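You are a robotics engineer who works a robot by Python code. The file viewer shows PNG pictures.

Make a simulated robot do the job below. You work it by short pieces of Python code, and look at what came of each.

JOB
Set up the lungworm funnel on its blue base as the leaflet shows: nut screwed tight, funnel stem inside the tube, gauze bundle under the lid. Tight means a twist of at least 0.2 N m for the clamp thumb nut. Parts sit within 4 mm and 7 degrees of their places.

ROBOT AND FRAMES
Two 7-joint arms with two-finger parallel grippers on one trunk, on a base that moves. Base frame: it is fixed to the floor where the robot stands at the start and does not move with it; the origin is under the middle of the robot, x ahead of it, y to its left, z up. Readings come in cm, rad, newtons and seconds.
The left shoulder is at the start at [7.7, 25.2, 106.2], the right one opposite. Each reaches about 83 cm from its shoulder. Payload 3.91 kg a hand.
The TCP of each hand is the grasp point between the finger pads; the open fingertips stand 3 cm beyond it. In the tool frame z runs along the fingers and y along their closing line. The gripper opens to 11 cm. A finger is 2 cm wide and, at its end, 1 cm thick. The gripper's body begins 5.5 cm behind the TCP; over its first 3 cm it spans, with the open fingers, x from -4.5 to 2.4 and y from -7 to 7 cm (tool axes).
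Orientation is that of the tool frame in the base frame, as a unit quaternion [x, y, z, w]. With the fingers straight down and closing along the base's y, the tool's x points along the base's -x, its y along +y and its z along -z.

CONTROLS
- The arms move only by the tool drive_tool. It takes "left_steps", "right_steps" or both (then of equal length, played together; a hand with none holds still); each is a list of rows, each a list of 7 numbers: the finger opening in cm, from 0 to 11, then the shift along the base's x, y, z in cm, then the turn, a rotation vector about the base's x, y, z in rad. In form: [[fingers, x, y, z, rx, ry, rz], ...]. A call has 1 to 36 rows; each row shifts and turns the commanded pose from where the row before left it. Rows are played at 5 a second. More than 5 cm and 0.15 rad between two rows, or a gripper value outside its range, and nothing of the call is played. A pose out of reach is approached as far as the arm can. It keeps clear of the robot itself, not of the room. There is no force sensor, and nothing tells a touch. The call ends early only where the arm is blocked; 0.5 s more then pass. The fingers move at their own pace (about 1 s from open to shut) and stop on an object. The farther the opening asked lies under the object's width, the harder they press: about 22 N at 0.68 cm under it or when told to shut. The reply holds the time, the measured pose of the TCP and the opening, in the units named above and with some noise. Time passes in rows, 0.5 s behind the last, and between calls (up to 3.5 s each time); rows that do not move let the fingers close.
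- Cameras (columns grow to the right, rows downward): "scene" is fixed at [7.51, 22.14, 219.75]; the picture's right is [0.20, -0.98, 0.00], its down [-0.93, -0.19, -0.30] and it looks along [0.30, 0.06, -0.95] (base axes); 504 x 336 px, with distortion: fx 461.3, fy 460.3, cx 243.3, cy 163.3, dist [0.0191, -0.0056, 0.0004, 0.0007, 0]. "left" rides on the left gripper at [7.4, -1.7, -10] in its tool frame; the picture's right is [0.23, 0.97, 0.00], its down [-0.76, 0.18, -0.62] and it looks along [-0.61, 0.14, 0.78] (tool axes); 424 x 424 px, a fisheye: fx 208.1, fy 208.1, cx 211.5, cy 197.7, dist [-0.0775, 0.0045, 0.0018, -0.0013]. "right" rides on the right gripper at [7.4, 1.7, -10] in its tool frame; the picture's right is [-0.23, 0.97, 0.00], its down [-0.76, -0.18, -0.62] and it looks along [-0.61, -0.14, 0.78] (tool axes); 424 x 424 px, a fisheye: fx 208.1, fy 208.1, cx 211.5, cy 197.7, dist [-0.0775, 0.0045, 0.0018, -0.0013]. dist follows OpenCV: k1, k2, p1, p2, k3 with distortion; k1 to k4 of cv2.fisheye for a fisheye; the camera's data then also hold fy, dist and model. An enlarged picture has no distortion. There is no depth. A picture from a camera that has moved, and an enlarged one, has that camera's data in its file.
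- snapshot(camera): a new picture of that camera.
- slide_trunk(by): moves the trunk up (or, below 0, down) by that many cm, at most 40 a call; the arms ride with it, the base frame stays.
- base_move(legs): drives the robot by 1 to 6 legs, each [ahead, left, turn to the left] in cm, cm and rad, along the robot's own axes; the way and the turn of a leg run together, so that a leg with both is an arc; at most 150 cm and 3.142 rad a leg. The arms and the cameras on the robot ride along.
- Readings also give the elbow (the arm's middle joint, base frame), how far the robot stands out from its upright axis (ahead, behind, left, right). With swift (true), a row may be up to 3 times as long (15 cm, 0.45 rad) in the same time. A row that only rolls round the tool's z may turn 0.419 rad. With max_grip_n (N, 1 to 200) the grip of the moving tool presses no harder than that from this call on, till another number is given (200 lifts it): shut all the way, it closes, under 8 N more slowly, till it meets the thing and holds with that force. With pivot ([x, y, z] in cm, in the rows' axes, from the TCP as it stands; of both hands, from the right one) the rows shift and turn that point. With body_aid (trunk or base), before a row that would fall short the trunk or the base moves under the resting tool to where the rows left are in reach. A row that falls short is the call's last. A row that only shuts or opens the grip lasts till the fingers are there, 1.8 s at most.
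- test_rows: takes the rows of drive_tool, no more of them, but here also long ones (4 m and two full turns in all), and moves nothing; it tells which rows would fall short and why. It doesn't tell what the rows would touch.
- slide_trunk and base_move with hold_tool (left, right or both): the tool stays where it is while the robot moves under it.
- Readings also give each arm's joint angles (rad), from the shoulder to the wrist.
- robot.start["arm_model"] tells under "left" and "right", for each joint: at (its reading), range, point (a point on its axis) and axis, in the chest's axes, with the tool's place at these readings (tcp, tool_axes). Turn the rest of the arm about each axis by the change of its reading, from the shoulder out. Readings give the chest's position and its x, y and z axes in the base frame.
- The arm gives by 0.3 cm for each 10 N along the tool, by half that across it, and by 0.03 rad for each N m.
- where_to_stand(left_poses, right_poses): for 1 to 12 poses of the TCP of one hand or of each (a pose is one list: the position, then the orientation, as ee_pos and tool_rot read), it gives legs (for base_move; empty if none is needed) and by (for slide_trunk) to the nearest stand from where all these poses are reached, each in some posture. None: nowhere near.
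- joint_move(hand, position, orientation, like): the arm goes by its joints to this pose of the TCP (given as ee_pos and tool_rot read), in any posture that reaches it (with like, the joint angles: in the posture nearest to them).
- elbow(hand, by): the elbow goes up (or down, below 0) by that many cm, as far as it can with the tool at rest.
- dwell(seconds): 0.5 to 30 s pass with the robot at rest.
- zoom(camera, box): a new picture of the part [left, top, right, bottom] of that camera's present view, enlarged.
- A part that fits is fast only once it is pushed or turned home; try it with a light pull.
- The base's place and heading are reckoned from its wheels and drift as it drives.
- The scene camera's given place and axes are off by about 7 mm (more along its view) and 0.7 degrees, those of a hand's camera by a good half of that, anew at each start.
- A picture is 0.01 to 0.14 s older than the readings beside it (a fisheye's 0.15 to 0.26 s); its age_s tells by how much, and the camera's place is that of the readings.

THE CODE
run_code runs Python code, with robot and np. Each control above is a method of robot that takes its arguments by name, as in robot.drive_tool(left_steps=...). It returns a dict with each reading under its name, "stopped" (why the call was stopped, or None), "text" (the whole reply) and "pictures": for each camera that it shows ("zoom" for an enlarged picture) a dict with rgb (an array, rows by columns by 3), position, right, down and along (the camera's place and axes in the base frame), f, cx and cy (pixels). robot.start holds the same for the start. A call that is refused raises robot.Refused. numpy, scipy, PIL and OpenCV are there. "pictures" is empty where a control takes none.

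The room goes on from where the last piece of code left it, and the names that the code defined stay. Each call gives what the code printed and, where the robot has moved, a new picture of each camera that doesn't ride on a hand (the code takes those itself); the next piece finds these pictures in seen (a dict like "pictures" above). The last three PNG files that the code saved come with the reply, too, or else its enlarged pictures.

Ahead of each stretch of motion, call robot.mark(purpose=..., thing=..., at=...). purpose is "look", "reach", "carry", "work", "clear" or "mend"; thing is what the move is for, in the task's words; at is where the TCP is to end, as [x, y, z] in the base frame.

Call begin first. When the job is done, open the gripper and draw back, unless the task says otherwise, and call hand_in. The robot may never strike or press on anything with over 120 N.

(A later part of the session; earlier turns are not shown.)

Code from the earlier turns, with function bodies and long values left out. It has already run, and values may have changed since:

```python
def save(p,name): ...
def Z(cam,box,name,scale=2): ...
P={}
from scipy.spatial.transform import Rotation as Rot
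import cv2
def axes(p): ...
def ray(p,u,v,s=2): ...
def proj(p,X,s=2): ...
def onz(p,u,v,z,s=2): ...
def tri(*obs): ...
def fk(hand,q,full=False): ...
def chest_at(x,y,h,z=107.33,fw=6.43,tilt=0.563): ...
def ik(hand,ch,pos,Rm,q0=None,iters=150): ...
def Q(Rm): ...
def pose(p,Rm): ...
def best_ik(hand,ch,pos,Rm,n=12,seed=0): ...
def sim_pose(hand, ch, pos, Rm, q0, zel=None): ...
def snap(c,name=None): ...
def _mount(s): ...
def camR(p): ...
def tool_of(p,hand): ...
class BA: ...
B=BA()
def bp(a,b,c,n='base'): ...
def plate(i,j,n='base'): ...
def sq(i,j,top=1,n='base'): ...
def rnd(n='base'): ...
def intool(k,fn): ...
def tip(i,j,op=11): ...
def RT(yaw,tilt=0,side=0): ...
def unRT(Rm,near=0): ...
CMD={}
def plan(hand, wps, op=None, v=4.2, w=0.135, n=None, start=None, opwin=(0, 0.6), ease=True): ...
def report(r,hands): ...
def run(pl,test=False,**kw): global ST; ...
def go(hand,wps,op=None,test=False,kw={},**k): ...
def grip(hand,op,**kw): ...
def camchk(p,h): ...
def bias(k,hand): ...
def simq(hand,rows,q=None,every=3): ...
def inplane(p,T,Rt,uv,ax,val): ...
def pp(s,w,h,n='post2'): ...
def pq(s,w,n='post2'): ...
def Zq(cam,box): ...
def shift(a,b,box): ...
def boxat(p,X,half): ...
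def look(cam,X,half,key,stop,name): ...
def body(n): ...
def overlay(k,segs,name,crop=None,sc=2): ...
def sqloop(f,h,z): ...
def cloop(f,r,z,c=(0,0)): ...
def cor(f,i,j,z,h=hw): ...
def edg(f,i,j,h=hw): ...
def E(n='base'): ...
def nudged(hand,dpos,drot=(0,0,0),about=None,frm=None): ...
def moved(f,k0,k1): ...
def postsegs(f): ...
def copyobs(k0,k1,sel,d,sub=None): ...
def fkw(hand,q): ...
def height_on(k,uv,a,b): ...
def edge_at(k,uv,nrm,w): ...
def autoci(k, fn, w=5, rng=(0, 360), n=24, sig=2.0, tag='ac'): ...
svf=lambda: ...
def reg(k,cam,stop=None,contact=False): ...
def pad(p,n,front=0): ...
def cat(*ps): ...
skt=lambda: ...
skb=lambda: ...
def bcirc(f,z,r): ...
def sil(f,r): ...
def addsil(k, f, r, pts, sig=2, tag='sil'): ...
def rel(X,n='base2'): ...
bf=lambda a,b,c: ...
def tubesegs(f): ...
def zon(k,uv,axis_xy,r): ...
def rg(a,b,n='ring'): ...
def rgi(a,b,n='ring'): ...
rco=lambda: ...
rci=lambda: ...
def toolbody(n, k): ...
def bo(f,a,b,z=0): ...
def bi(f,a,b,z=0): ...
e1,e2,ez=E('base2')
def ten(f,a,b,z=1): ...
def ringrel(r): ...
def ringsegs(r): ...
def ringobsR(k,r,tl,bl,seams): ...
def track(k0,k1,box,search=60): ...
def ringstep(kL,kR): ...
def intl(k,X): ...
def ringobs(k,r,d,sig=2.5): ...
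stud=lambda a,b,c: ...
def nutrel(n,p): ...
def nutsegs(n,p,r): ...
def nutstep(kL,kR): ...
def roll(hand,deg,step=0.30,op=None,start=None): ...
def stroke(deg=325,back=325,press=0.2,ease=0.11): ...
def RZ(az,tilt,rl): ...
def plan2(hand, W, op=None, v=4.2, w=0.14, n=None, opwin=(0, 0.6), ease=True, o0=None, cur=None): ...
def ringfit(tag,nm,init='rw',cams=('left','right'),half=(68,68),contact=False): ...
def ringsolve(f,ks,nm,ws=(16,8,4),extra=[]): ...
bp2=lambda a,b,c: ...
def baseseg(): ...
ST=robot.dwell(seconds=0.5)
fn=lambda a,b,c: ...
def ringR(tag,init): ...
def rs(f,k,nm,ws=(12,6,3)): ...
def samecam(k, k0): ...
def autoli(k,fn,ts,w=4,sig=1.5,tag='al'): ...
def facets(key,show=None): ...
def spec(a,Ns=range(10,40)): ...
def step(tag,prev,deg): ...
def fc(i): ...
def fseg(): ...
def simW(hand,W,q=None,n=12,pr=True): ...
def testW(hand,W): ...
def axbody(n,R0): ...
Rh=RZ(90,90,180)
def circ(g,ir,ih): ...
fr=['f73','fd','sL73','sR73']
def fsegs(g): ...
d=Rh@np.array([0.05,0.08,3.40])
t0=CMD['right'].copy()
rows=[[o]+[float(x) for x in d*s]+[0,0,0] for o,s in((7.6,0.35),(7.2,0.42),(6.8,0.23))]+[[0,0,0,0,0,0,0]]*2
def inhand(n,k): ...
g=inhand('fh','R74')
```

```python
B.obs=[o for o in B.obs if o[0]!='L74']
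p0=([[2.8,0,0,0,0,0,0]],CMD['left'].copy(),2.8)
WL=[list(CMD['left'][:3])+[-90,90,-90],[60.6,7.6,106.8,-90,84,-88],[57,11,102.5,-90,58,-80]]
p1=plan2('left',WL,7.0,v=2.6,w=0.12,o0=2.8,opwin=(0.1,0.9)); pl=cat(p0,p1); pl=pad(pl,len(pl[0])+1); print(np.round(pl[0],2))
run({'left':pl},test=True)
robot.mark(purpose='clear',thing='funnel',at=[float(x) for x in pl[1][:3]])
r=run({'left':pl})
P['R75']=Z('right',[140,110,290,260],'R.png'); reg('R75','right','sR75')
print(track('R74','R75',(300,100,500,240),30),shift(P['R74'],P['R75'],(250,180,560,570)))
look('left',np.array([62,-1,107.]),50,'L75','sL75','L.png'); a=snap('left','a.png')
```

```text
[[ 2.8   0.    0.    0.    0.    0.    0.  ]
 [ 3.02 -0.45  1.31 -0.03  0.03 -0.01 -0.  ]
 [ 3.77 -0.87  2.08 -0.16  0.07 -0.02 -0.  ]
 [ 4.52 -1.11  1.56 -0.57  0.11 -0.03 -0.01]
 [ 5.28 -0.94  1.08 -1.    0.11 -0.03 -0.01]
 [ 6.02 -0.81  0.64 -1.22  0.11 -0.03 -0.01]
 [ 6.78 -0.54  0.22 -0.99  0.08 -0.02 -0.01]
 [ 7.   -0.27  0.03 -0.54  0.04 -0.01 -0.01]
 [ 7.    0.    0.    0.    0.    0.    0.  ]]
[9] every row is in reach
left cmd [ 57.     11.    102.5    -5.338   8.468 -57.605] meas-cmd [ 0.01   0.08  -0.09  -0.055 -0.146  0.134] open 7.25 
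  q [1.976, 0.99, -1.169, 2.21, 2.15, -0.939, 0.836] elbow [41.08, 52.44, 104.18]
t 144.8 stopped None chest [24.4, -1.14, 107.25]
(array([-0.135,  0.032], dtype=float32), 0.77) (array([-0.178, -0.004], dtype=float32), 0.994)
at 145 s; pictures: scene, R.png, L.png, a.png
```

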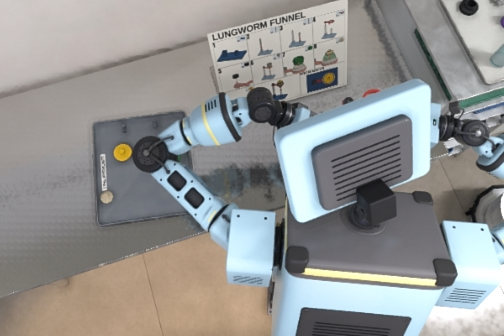

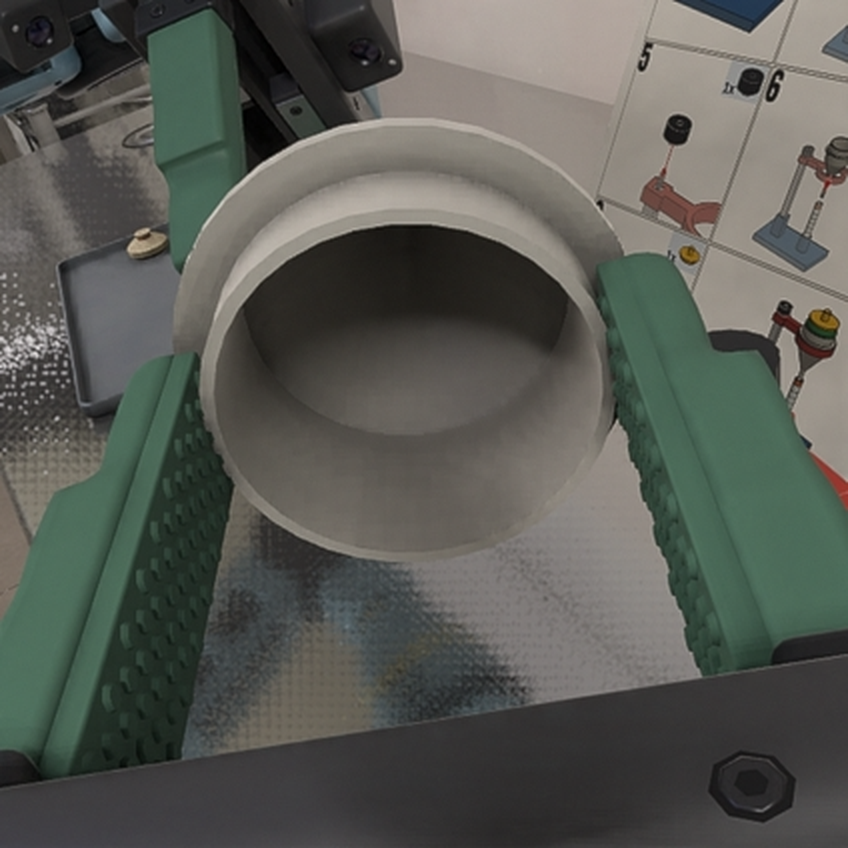

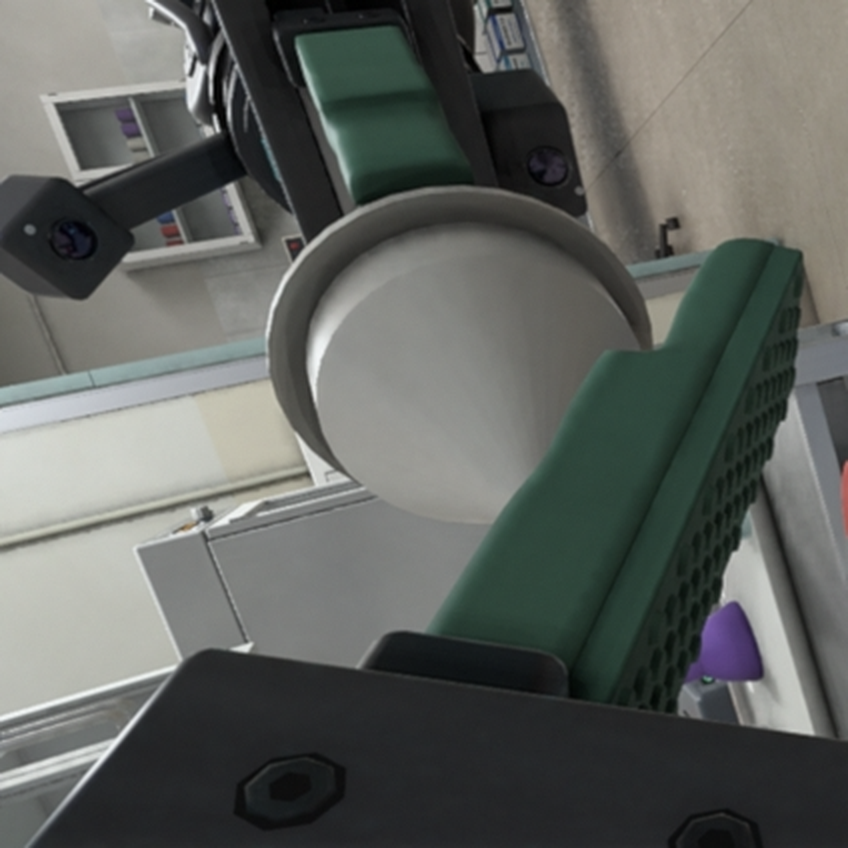

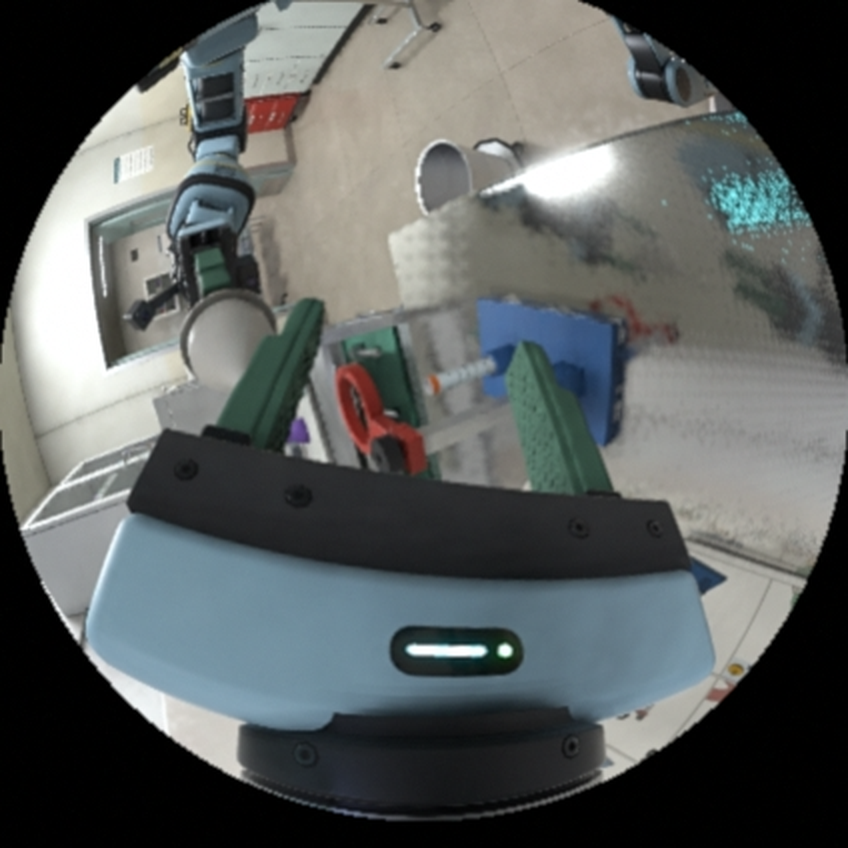

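```python
tipT=np.array([-0.11,-0.04,13.07])
def bytip(tip,az,tilt): return list(np.array(tip)-RZ(az,tilt,180)@tipT)+[az,tilt,180]
Tt=np.array([70.82,-3.80,91.5])
WR=[list(CMD['right'][:3])+[90,90,180],bytip([66.8,0.2,104.3],90,58),bytip([70.5,-3.2,100.3],90,28),bytip([70.82,-3.8,96],90,7),bytip(Tt+[0,0,1.1],90,0)]
prr=plan2('right',WR,0,v=3.0,w=0.125); prr=pad(prr,len(prr[0])+1)
T=CMD['right'][:3].copy(); Rm=RT(*CMD['right'][3:])
for r_ in prr[0]:
    T=T+r_[1:4]; Rm=Rot.from_rotvec(r_[4:]).as_matrix()@Rm; print(T.round(1),'tip',(T+Rm@tipT).round(1),np.round(np.linalg.norm(r_[1:4]),1),np.round(np.linalg.norm(r_[4:]),3))
run({'right':prr},test=True); _=simq('right',prr[0])
```

```text
[ 62.7  -8.7 107.8] tip [ 62.6   4.4 106.8] 1.1 0.065
[ 63.6  -9.4 108.8] tip [ 63.6   3.4 106.5] 1.7 0.106
[ 64.7 -10.1 109.9] tip [ 64.6   2.4 106.1] 1.6 0.118
[ 65.6 -10.6 110.7] tip [ 65.6   1.4 105.4] 1.4 0.118
[ 66.6 -10.8 111.2] tip [ 66.5   0.4 104.6] 1.1 0.118
[ 67.5 -10.8 111.5] tip [ 67.5  -0.4 103.5] 1.0 0.118
[ 68.6 -10.5 111.7] tip [ 68.6  -1.1 102.6] 1.1 0.118
[ 69.6 -10.1 111.8] tip [ 69.5  -1.9 101.7] 1.1 0.118
[ 70.3  -9.6 111.9] tip [ 70.2  -2.6 100.8] 0.9 0.118
[ 70.6  -9.  111.9] tip [ 70.5  -3.4 100.1] 0.7 0.118
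[ 70.7  -8.  111.3] tip [70.7 -3.7 98.9] 1.2 0.118
[ 70.8  -6.5 110.2] tip [70.8 -3.8 97.4] 1.8 0.118
[ 70.9  -5.  108.6] tip [70.8 -3.8 95.6] 2.2 0.118
[ 70.9  -4.1 106.7] tip [70.8 -3.8 93.7] 2.1 0.071
[ 70.9  -3.7 105.7] tip [70.8 -3.8 92.6] 1.1 0.031
[ 70.9  -3.7 105.7] tip [70.8 -3.8 92.6] 0.0 0.0
[16] every row is in reach
0 [ 63.  -9. 108.] [ 1.847  1.157 -1.143  2.212 -0.516  0.508 -1.019] el [ 47. -54. 103.] wr [ 63. -28. 109.] 0.0
3 [ 66. -11. 111.] [ 2.226  1.096 -1.297  2.03  -0.751  0.856 -0.647] el [ 49. -52. 109.] wr [ 66. -28. 118.] 0.0
6 [ 69. -11. 112.] [ 2.433  0.912 -1.391  1.821 -0.902  1.198 -0.493] el [ 53. -48. 113.] wr [ 69. -24. 125.] 0.0
9 [ 71.  -9. 112.] [ 2.572  0.684 -1.496  1.623 -1.002  1.48  -0.43 ] el [ 55. -42. 118.] wr [ 71. -17. 129.] 0.0
12 [ 71.  -5. 109.] [ 2.625  0.424 -1.628  1.499 -1.095  1.651 -0.361] el [ 58. -34. 121.] wr [ 71.  -7. 128.] 0.0
15 [ 71.  -4. 106.] [ 2.605  0.35  -1.68   1.489 -1.135  1.663 -0.333] el [ 58. -32. 121.] wr [ 71.  -4. 125.] 0.0
at 145 s; pictures: scene
```

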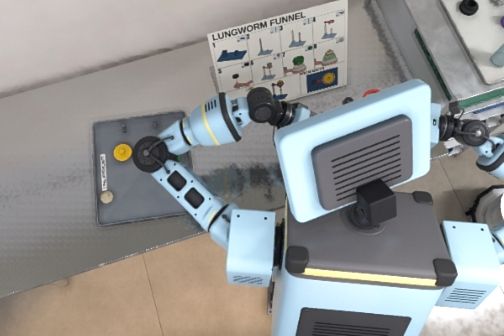

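```python
robot.mark(purpose='carry',thing='funnel',at=[float(x) for x in prr[1][:3]])
r=run({'right':prr})
look('left',np.array([70.8,-3.8,95.5]),45,'L76','sL76','L.png'); look('left',np.array([70.8,-3.8,92.]),20,'L76t','sL76','a.png')
P['R76']=Z('right',[140,110,290,260],'t.png'); reg('R76','right','sR76'); P['R76w']=Z('right',[120,40,310,230],'R.png'); reg('R76w','right','sR76')
print(shift(P['R74'],P['R76'],(250,180,560,570)))
g=inhand('fh','R76'); fr_=body('rw70')
rseg=lambda f:[(cloop(f,3.695,0,(8.038,0)),'yellow'),(cloop(f,2.955,0,(8.038,0)),'yellow')]
overlay('L76',fsegs(g)+rseg(fr_)+baseseg(),'L.png'); overlay('R76w',fsegs(g)+rseg(fr_)+baseseg(),'R.png')
```

```text
right cmd [ 70.86  -3.69 105.67 -90.    -0.     0.  ] meas-cmd [-0.2    0.1   -0.16   0.    -0.081  0.081] open 5.65 
  q [2.602, 0.356, -1.686, 1.506, -1.136, 1.649, -0.325] elbow [58.2, -31.76, 120.85]
t 148.3 stopped None chest [24.51, -1.21, 107.39]
(array([-2.57 ,  0.972], dtype=float32), 0.634)
at 148 s; pictures: scene, t.png, L.png, R.png
```

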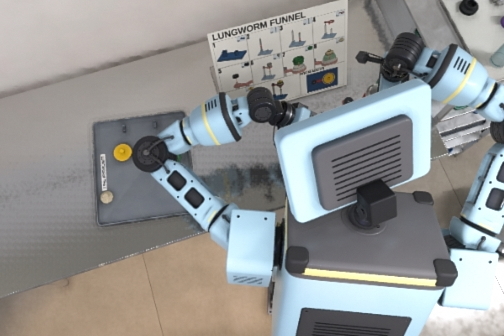

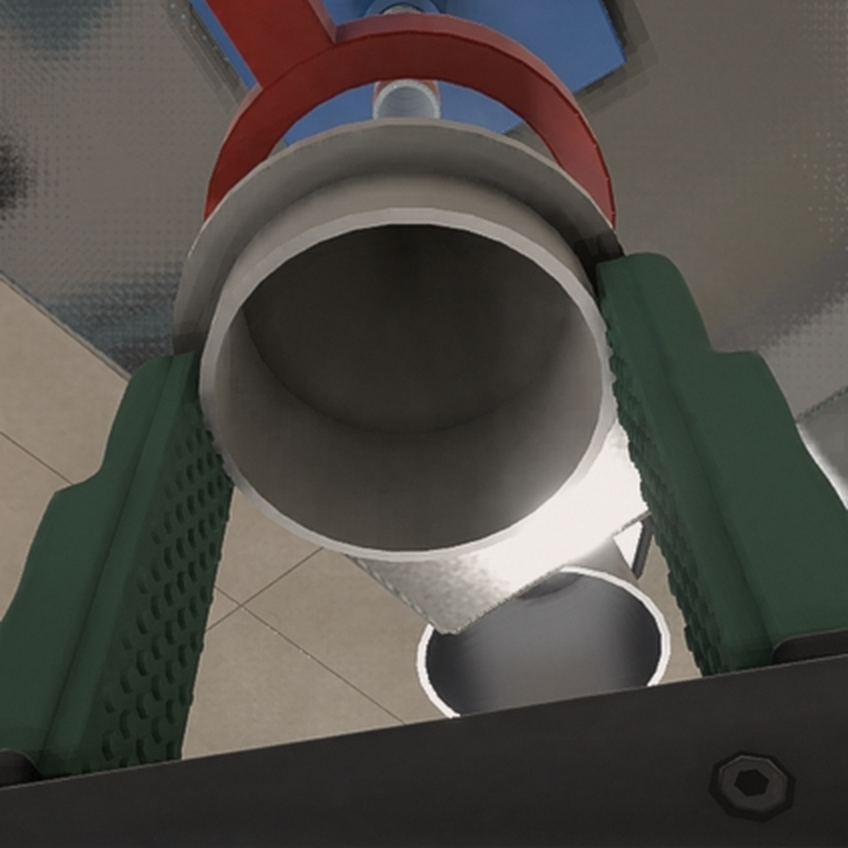

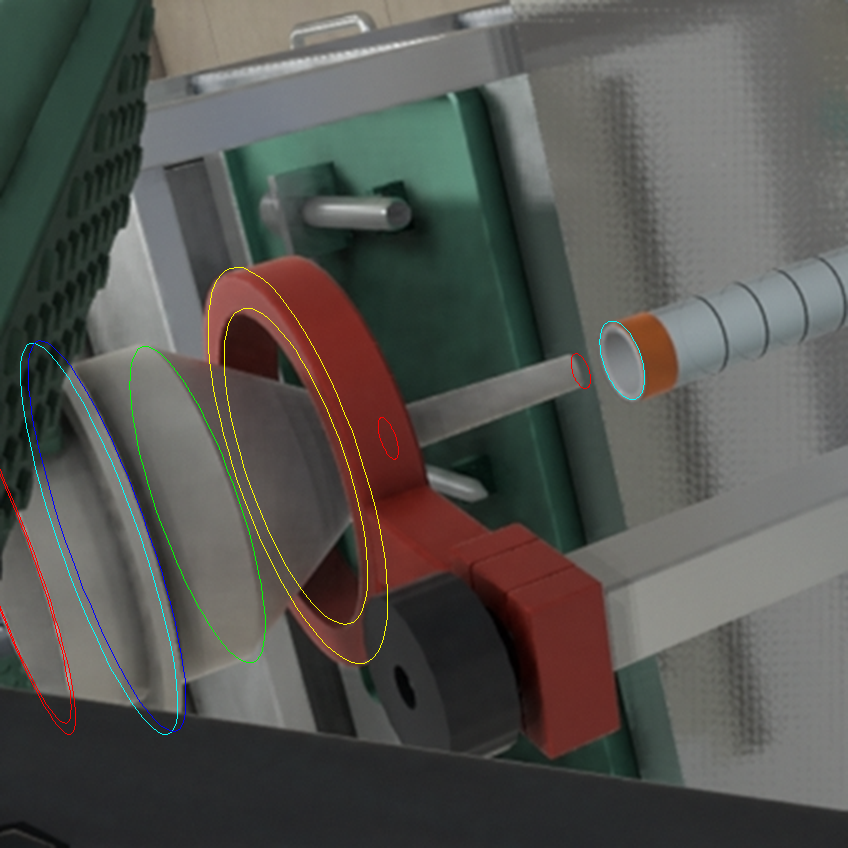

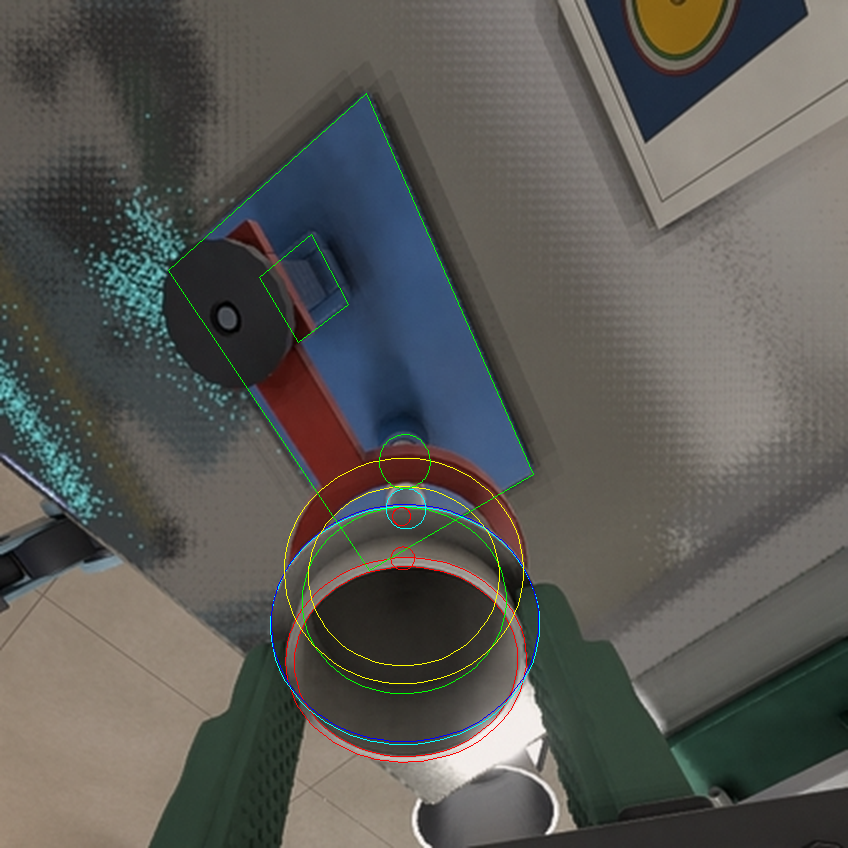

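```python
B.add('tt',bp2(0,-8.03,10.07),[.15,.15,.1]); B.add('fh2',B['fh'].copy(),[.03,.02,.03,.01,.004]); g=inhand('fh2','R76')
B.add('rw76',B['rw70'].copy(),[.1,.1,.05,.01,.01,.03]); f=body('rw76'); nrm=lambda:f(0,0,1)-f(0,0,0)
fr=['tt','fh2','rw76','sL76','sR76']
for w in(7,4):
    autoci('L76t',lambda:(B['tt'],ez,0.8),w,n=30,tag='tt'); autoci('R76',lambda:(B['tt'],ez,0.8),w,(190,350),n=30,tag='tt')
    autoci('R76',circ(g,1,None),w,n=30,tag='ri'); autoci('R76',circ(g,2,4),w,(200,330),n=30,tag='fl')
    autoci('R76',lambda:(f(8.038,0,0),nrm(),3.695),w,(265,340),n=40,tag='ro'); autoci('L76',lambda:(f(8.038,0,0),nrm(),3.695),w,(225,400),n=40,tag='ro');autoci('L76',lambda:(f(8.038,0,0),nrm(),2.955),w,(225,430),n=40,tag='ri')
    autoci('L76t',circ(g,7,6),w,(-80,60),n=20,tag='tip')
    B.solve(fr,show=3)
B.show(*fr)
print('tip-tube',B.sd(lambda:g(0,0,11.14)-B['tt']),'ring-tube',f(8.038,0,0)-B['tt'],'axis',g(0,0,0)-g(0,0,11.14),bias('R76','right'))
tseg=[(cloop(lambda a,b,c:B['tt']+[a,b,c],0.8,0),'cyan')]
overlay('L76t',fsegs(g)+rseg(f)+tseg,'L.png'); overlay('R76',fsegs(g)+rseg(f)+tseg,'R.png',sc=4,crop=(200,0,640,300))
```

```text
big L73 tip [544.8 148.2]
  big L76 ri [-7.6 -8.1  3.5  0.7 -1.5 -1.7 -1.1 -0.2  2.2  2.6  1.3  2.1]
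rms 18.39 105
  big L73 tip [545.8 148.2]
rms 18.58 103
tt [70.7947 -3.7997 91.5879] +- [0.055 0.052 0.047]
fh2 [-0.1131 -0.0002  1.9302  0.015  -0.0041] +- [0.009 0.007 0.017 0.005 0.003]
rw76 [68.5001  3.7324 98.5717 -0.005  -0.0089 -1.2822] +- [0.091 0.069 0.045 0.005 0.008 0.013]
sL76 [-0.0633 -0.0544  0.0607 -0.0015 -0.0006  0.    ] +- [0.055 0.056 0.051 0.001 0.001 0.001]
sR76 [ 0.0419 -0.131  -0.0227 -0.0011  0.0003  0.0007] +- [0.051 0.052 0.048 0.001 0.001 0.001]
tip-tube (array([-0.24 , -0.082,  0.875]), array([0.058, 0.044, 0.031])) ring-tube [-0.007 -0.173  7.042] axis [ 0.155  0.039 11.139] [-0.152 -0.042 -0.138 -0.026 -0.037  0.066]
at 148 s; pictures: L.png, R.png
```

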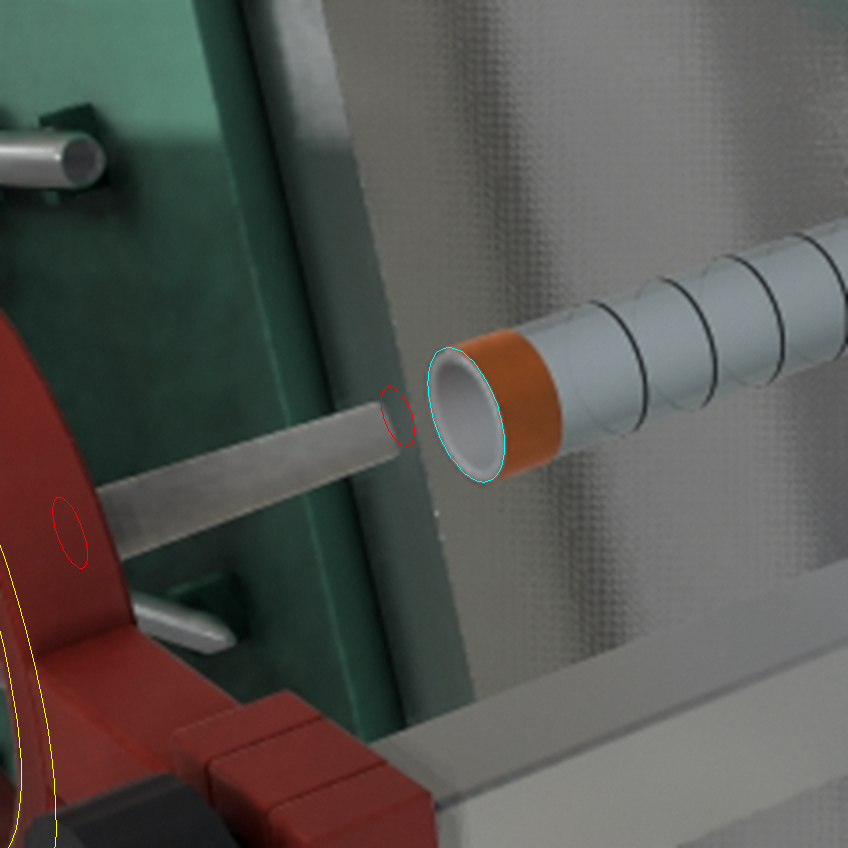

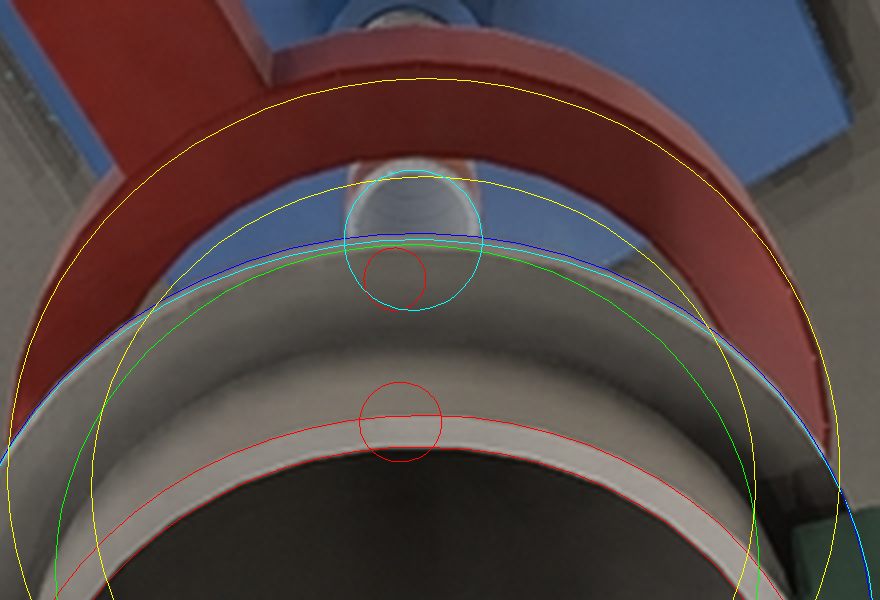

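```python
def drop(keys,tags=None): B.obs=[o for o in B.obs if not(o[0] in keys and (tags is None or o[5] in tags))]
drop(['L73'],['tip']); drop(['L76','L76t','R76'],['ro','tip']); drop(['L76'])
for n_ in('tt','fh2','rw76','sL76','sR76'): B.par[n_][0][:]=B.par[n_][1]
def rcirc(f,r,z=0): return lambda:(f(8.038,0,z),f(0,0,1)-f(0,0,0),r)
def at(g,*a): return lambda:g(*a)
B.ci('R76',rcirc(f,3.695),[(415,31.5),(500,51.5),(575,120),(607.5,177.5),(215,165)],1.5,'ro'); B.ci('R76',rcirc(f,2.955),[(410,77.5),(300,121.5),(520,119)],1.5,'rin')
B.pt('L76t',at(g,0,0,11.14),(389.5,429),1.5,'tip')
for w in (0,3):
    if w:
        autoci('R76',rcirc(f,3.695),w,(265,340),n=40,tag='ro'); autoci('L76',rcirc(f,3.695),w,(225,400),n=40,tag='ro'); autoci('L76',rcirc(f,2.955),w,(225,430),n=40,tag='ri')
        autoci('L76',circ(g,0,5),w,(280,380),n=30,tag='cy')
    B.solve(fr,show=3)
B.show(*fr)
print('tip-tube',B.sd(lambda:g(0,0,11.14)-B['tt']),'ring-tube',f(8.038,0,0)-B['tt'],'axis',g(0,0,0)-g(0,0,11.14),bias('R76','right'))
overlay('L76',fsegs(g)+rseg(f)+tseg,'L.png'); overlay('R76',fsegs(g)+rseg(f)+tseg,'R.png',sc=4,crop=(200,0,640,300))
```

```text
big R76 ro [-0.2  0.2  5.5  0.3  1.4]
rms 0.7 89
rms 0.55 109
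tt [70.8019 -3.7453 91.5446] +- [0.054 0.051 0.044]
fh2 [-0.1073 -0.0006  1.9162  0.0087 -0.0008] +- [0.009 0.007 0.017 0.003 0.002]
rw76 [68.4646  3.8669 98.4834  0.0069  0.0038 -1.2792] +- [0.09  0.055 0.039 0.005 0.008 0.013]
sL76 [-0.0216 -0.0431  0.0032 -0.0012 -0.0001  0.0004] +- [0.055 0.055 0.045 0.001 0.001 0.001]
sR76 [ 0.0417 -0.0613  0.0758 -0.0001 -0.0002  0.0007] +- [0.051 0.048 0.041 0.001 0.001 0.001]
tip-tube (array([-0.171, -0.011,  1.03 ]), array([0.032, 0.032, 0.024])) ring-tube [-0.027 -0.086  6.877] axis [ 0.079 -0.009 11.14 ] [-0.153  0.028 -0.039 -0.027 -0.095  0.092]
at 148 s; pictures: L.png, R.png
```

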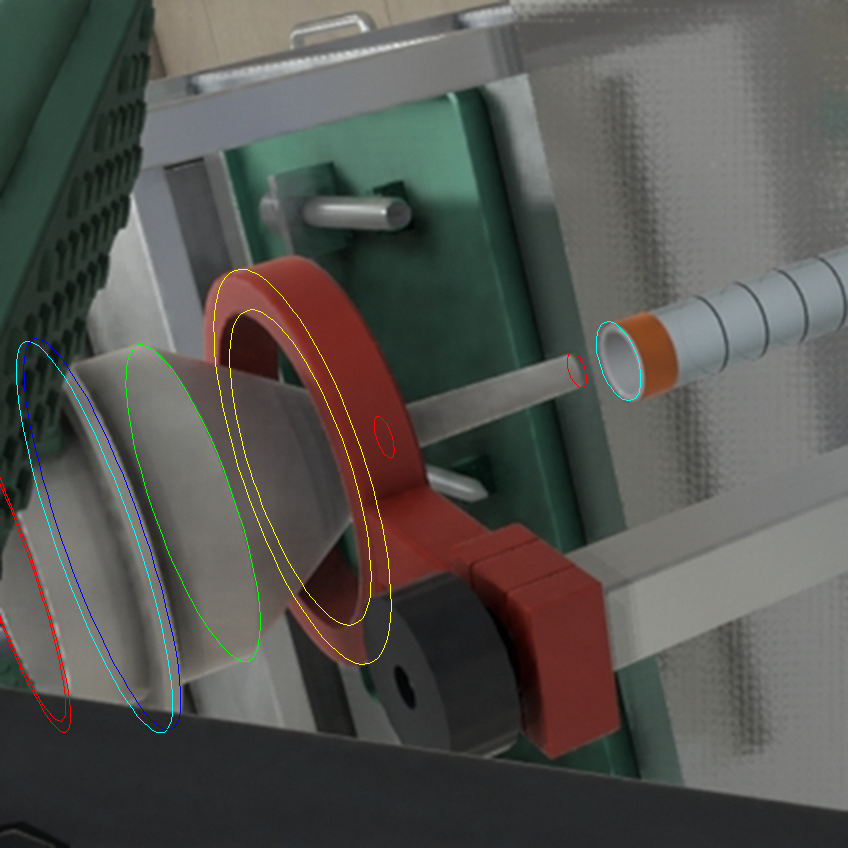

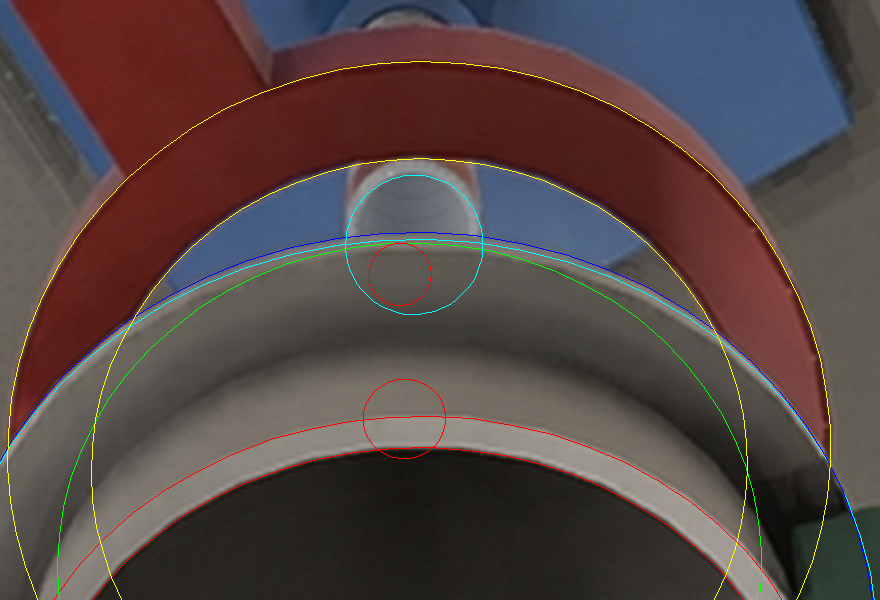

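```python
drop(['L76','L76t','R76'])
rows=[[0,0.12,-0.03,-0.5,0,0,0],[0,0,0,-0.9,0,0,0],[0,0,0,-0.9,0,0,0],[0,0,0,-0.75,0,0,0],[0,0,0,-0.55,0,0,0],[0,0,0,0,0,0,0]]
t0=CMD['right'].copy(); t0[:3]+=np.array(rows)[:,1:4].sum(0)
robot.mark(purpose='carry',thing='funnel',at=[float(x) for x in t0[:3]])
r=run({'right':(rows,t0,0)})
P['L77']=Z('left',P['L76']['box'],'L.png'); reg('L77','left','sL77')
P['R77']=Z('right',[140,110,290,260],'R.png'); reg('R77','right','sR77',True)
look('left',np.array([68.5,-3.,98.7]),22,'L77f','sL77','a.png')
```

```text
right cmd [ 70.98  -3.72 102.07 -90.    -0.     0.  ] meas-cmd [-0.17  -0.13  -0.02   0.    -0.324  0.162] open 5.65 
  q [2.552, 0.374, -1.707, 1.559, -1.182, 1.593, -0.304] elbow [58.84, -32.32, 119.19]
t 149.5 stopped None chest [24.49, -1.22, 107.39]
at 150 s; pictures: scene, L.png, R.png, a.png
```

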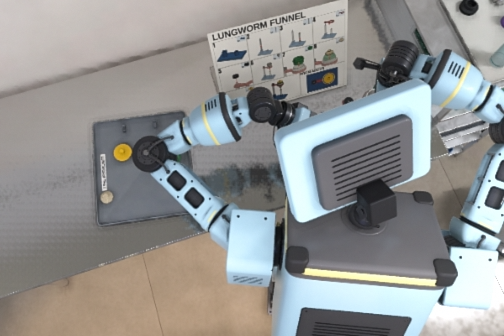

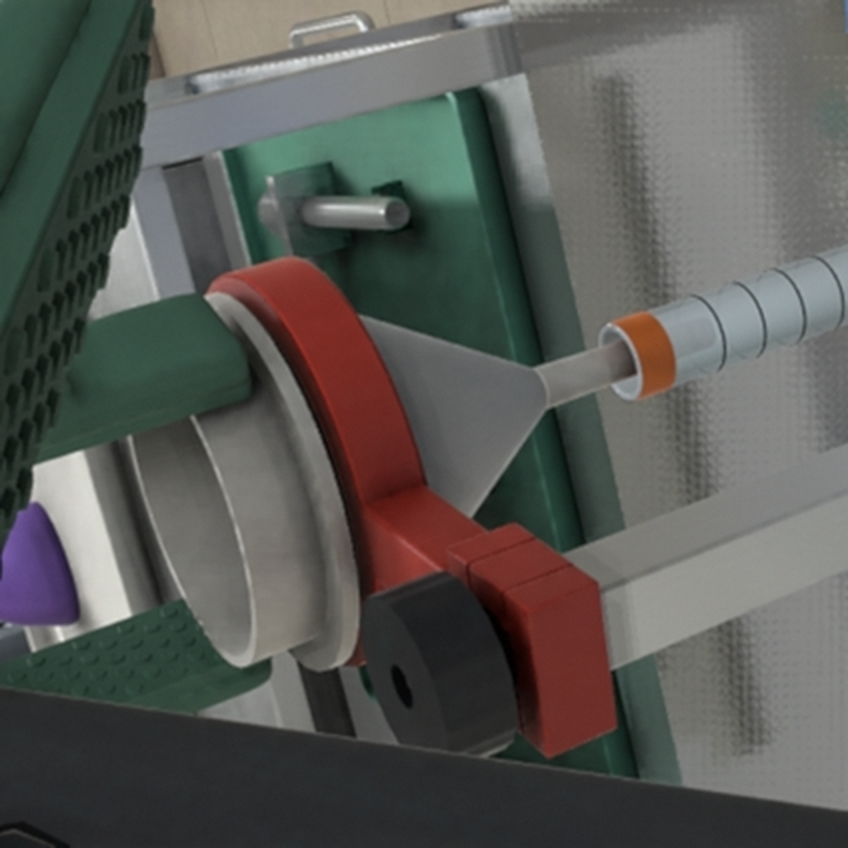

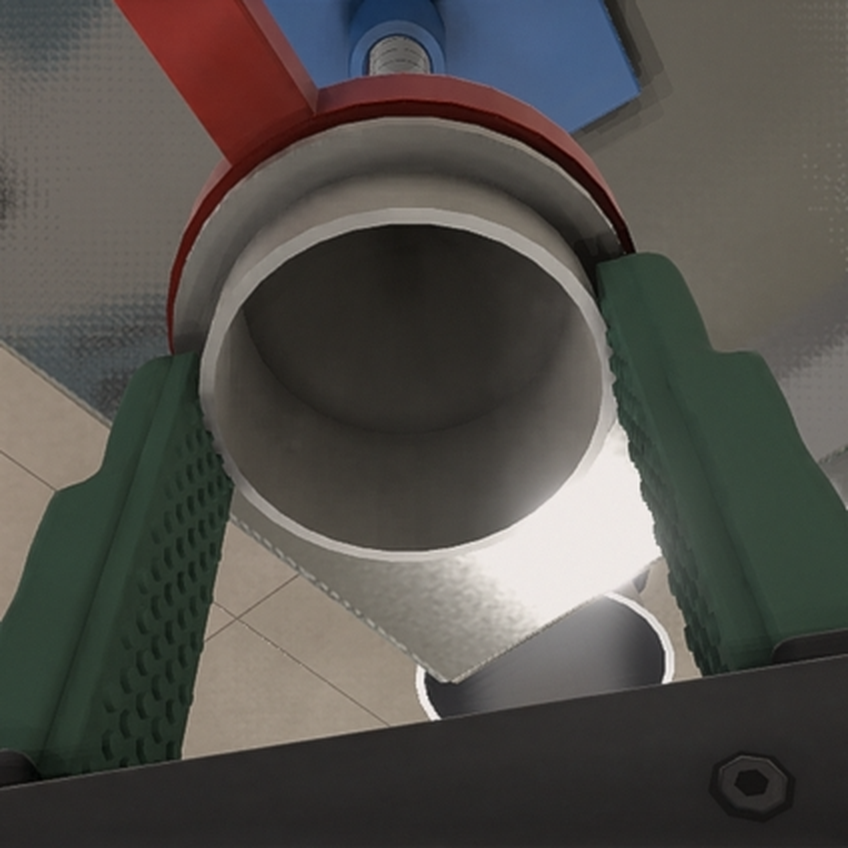

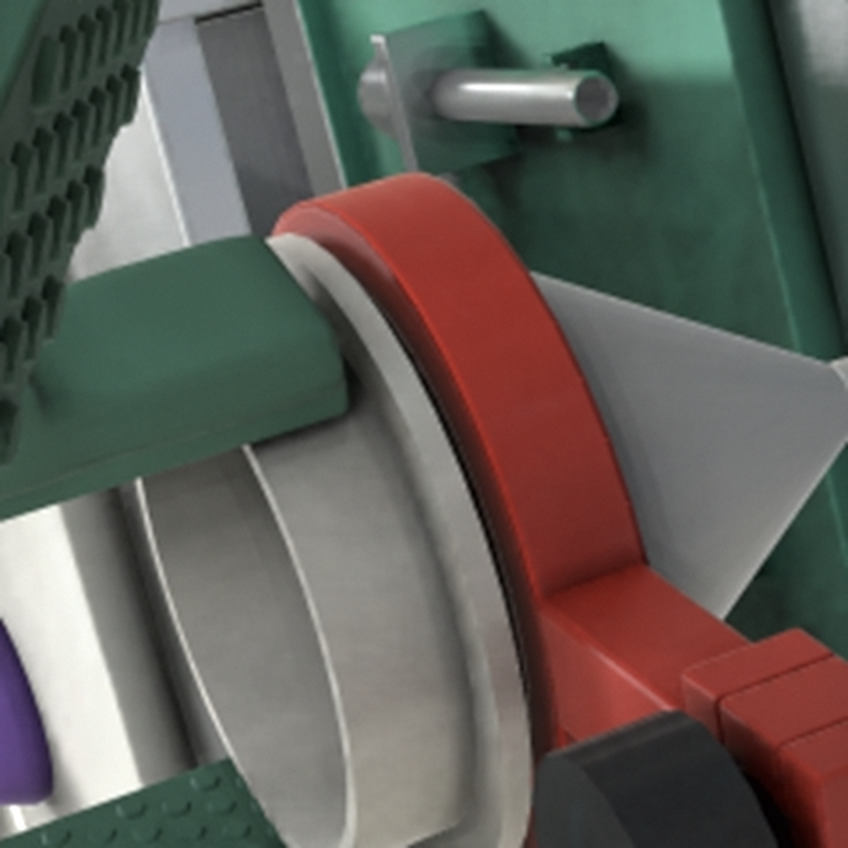

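```python
print(B['sieve'],[(o[0],o[5]) for o in B.obs if o[0] in('L28s','L20s','L20l','L20r')])
B.add('sx',B['sieve'][:2].copy(),[.2,.2]); B.add('sd',[2.61,2.42,83.39, 2.9,82.35,82.1, 2.61,80.2],[.1,.1,.15,.2,.3,.3,.1,.1])
def sg(a,b,c): return np.r_[B['sx']+[a,b],c]
def sc_(ir,iz): return lambda:(sg(0,0,B['sd'][iz]),ez,B['sd'][ir])
def ssegs(g=sg,dz=0):
    v=B['sd']; return [(cloop(g,v[ir],v[iz]+dz),c) for ir,iz,c in((0,2,'red'),(1,2,'red'),(3,4,'cyan'),(3,5,'blue'),(6,7,'yellow'))]
overlay('R71s',ssegs(),'a.png',sc=6,crop=(330,330,630,620)); overlay('L28s',ssegs(),'b.png'); overlay('L72',ssegs(),'c.png')
```

```text
[47.898 53.5   83.395  2.611] [('L20l', 'lab1'), ('L20l', 'lab2'), ('L20l', 'lknob'), ('L20s', 'sv'), ('L20r', 'boss'), ('L20r', 'boss'), ('L20r', 'boss'), ('L20r', 'boss'), ('L20r', 'bossi'), ('L20r', 'bossi'), ('L20r', 'bossi'), ('L20r', 'bossi'), ('L20r', 'rci'), ('L20r', 'rco'), ('L28s', 'sv')]
at 150 s; pictures: a.png, b.png, c.png
```

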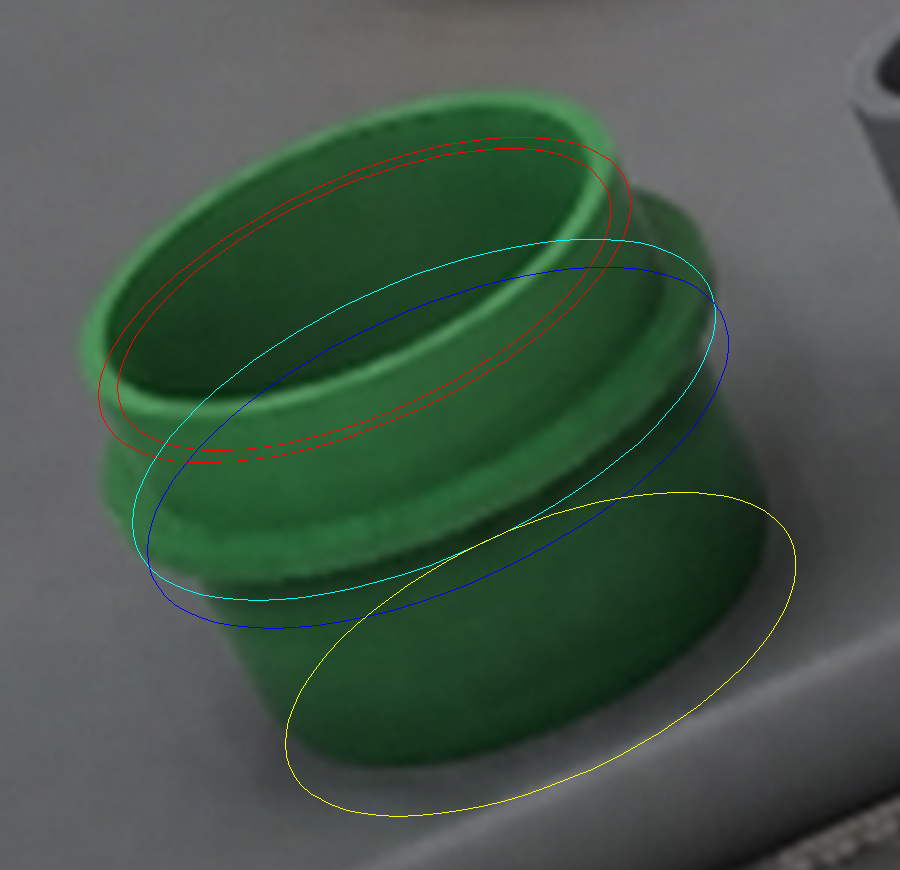

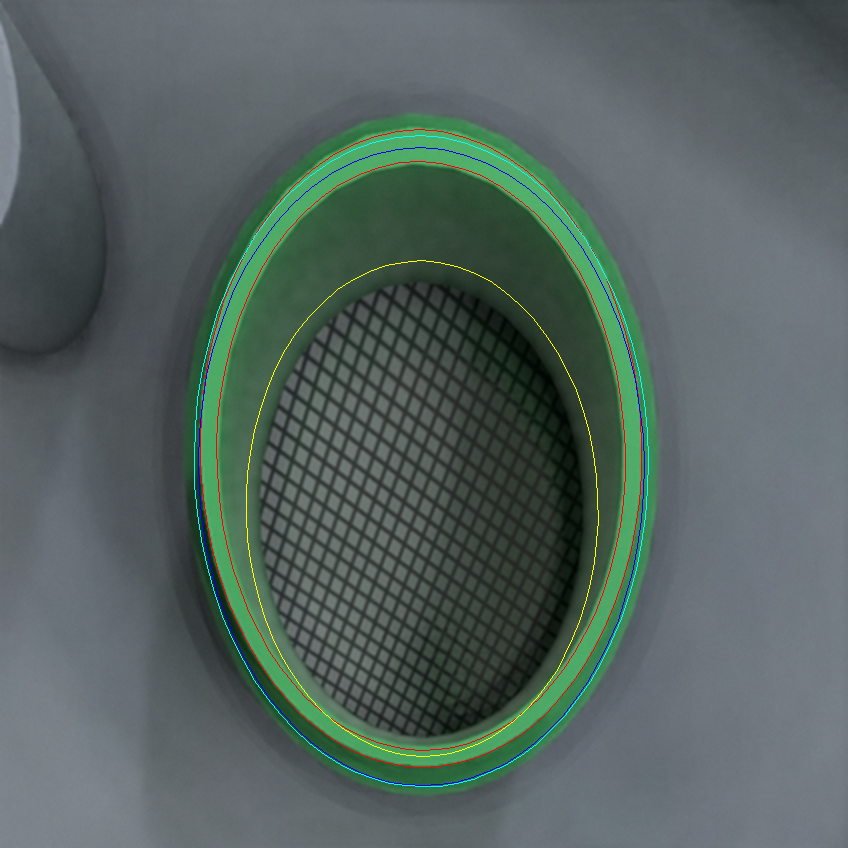

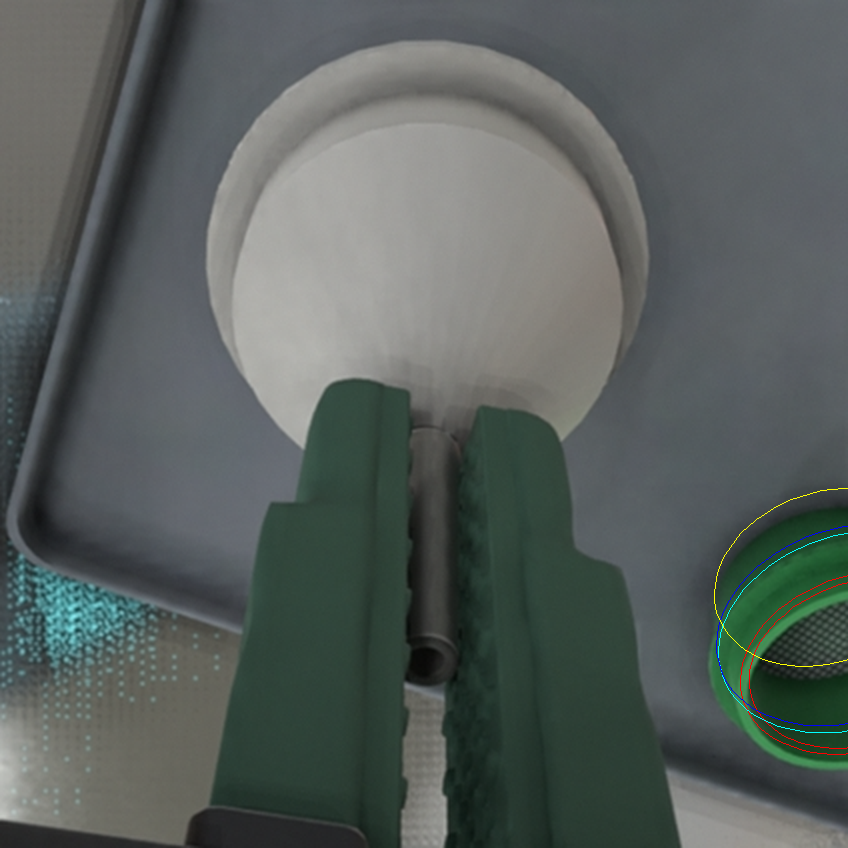

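```python
B.pic['R71s']=(B.pic['R71s'][0],'sR71s')+B.pic['R71s'][2:]; B.add('sR71s',np.zeros(6),[.1]*3+[.006]*3)
cv=lambda L:[(330+x/3,330+y/3) for x,y in L]
B.ci('R71s',sc_(0,2),cv([(80,345),(200,417),(400,365),(560,255),(612,150),(510,90),(300,155),(150,255)]),1.5,'o')
B.ci('R71s',sc_(1,2),cv([(105,345),(200,402),(590,160),(500,103)]),1.5,'i')
B.ci('R71s',sc_(3,4),cv([(102,480),(670,197),(708,245)]),1.5,'ft'); B.ci('R71s',sc_(3,5),cv([(270,582),(480,525),(660,395),(170,568)]),1.5,'fb')
B.ci('R71s',sc_(6,7),cv([(400,768),(560,717),(720,610),(765,520),(290,730)]),1.5,'b')
B.ci('L28s',sc_(3,4),[(420,113),(185,450),(658,450),(425,795),(270,210),(575,210)],2,'ft')
autoci('L28s',sc_(0,2),4,tag='o'); autoci('L28s',sc_(1,2),4,tag='i')
B.par['sd'][2][7]=0.05
B.solve(['sx','sd','sR71s'],show=2.5); B.show('sx','sd','sR71s')
overlay('R71s',ssegs(),'a.png',sc=6,crop=(330,330,630,620))
```

```text
big R71s o [-0.6  1.   0.5  0.8  0.7 -0.3  3.8  4. ]
  big L28s ft [-3.7 -0.2 -1.8 -1.7 11.   4.9]
rms 0.95 70
sx [47.9122 53.49  ] +- [0.006 0.006]
sd [ 2.6121  2.39   83.3755  2.9949 82.3814 82.1749  2.5019 80.2402] +- [0.009 0.009 0.045 0.017 0.067 0.045 0.036 0.041]
sR71s [ 0.0165 -0.0501 -0.0591 -0.0053  0.002   0.0007] +- [0.097 0.096 0.096 0.002 0.004 0.002]
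at 150 s; pictures: a.png
```

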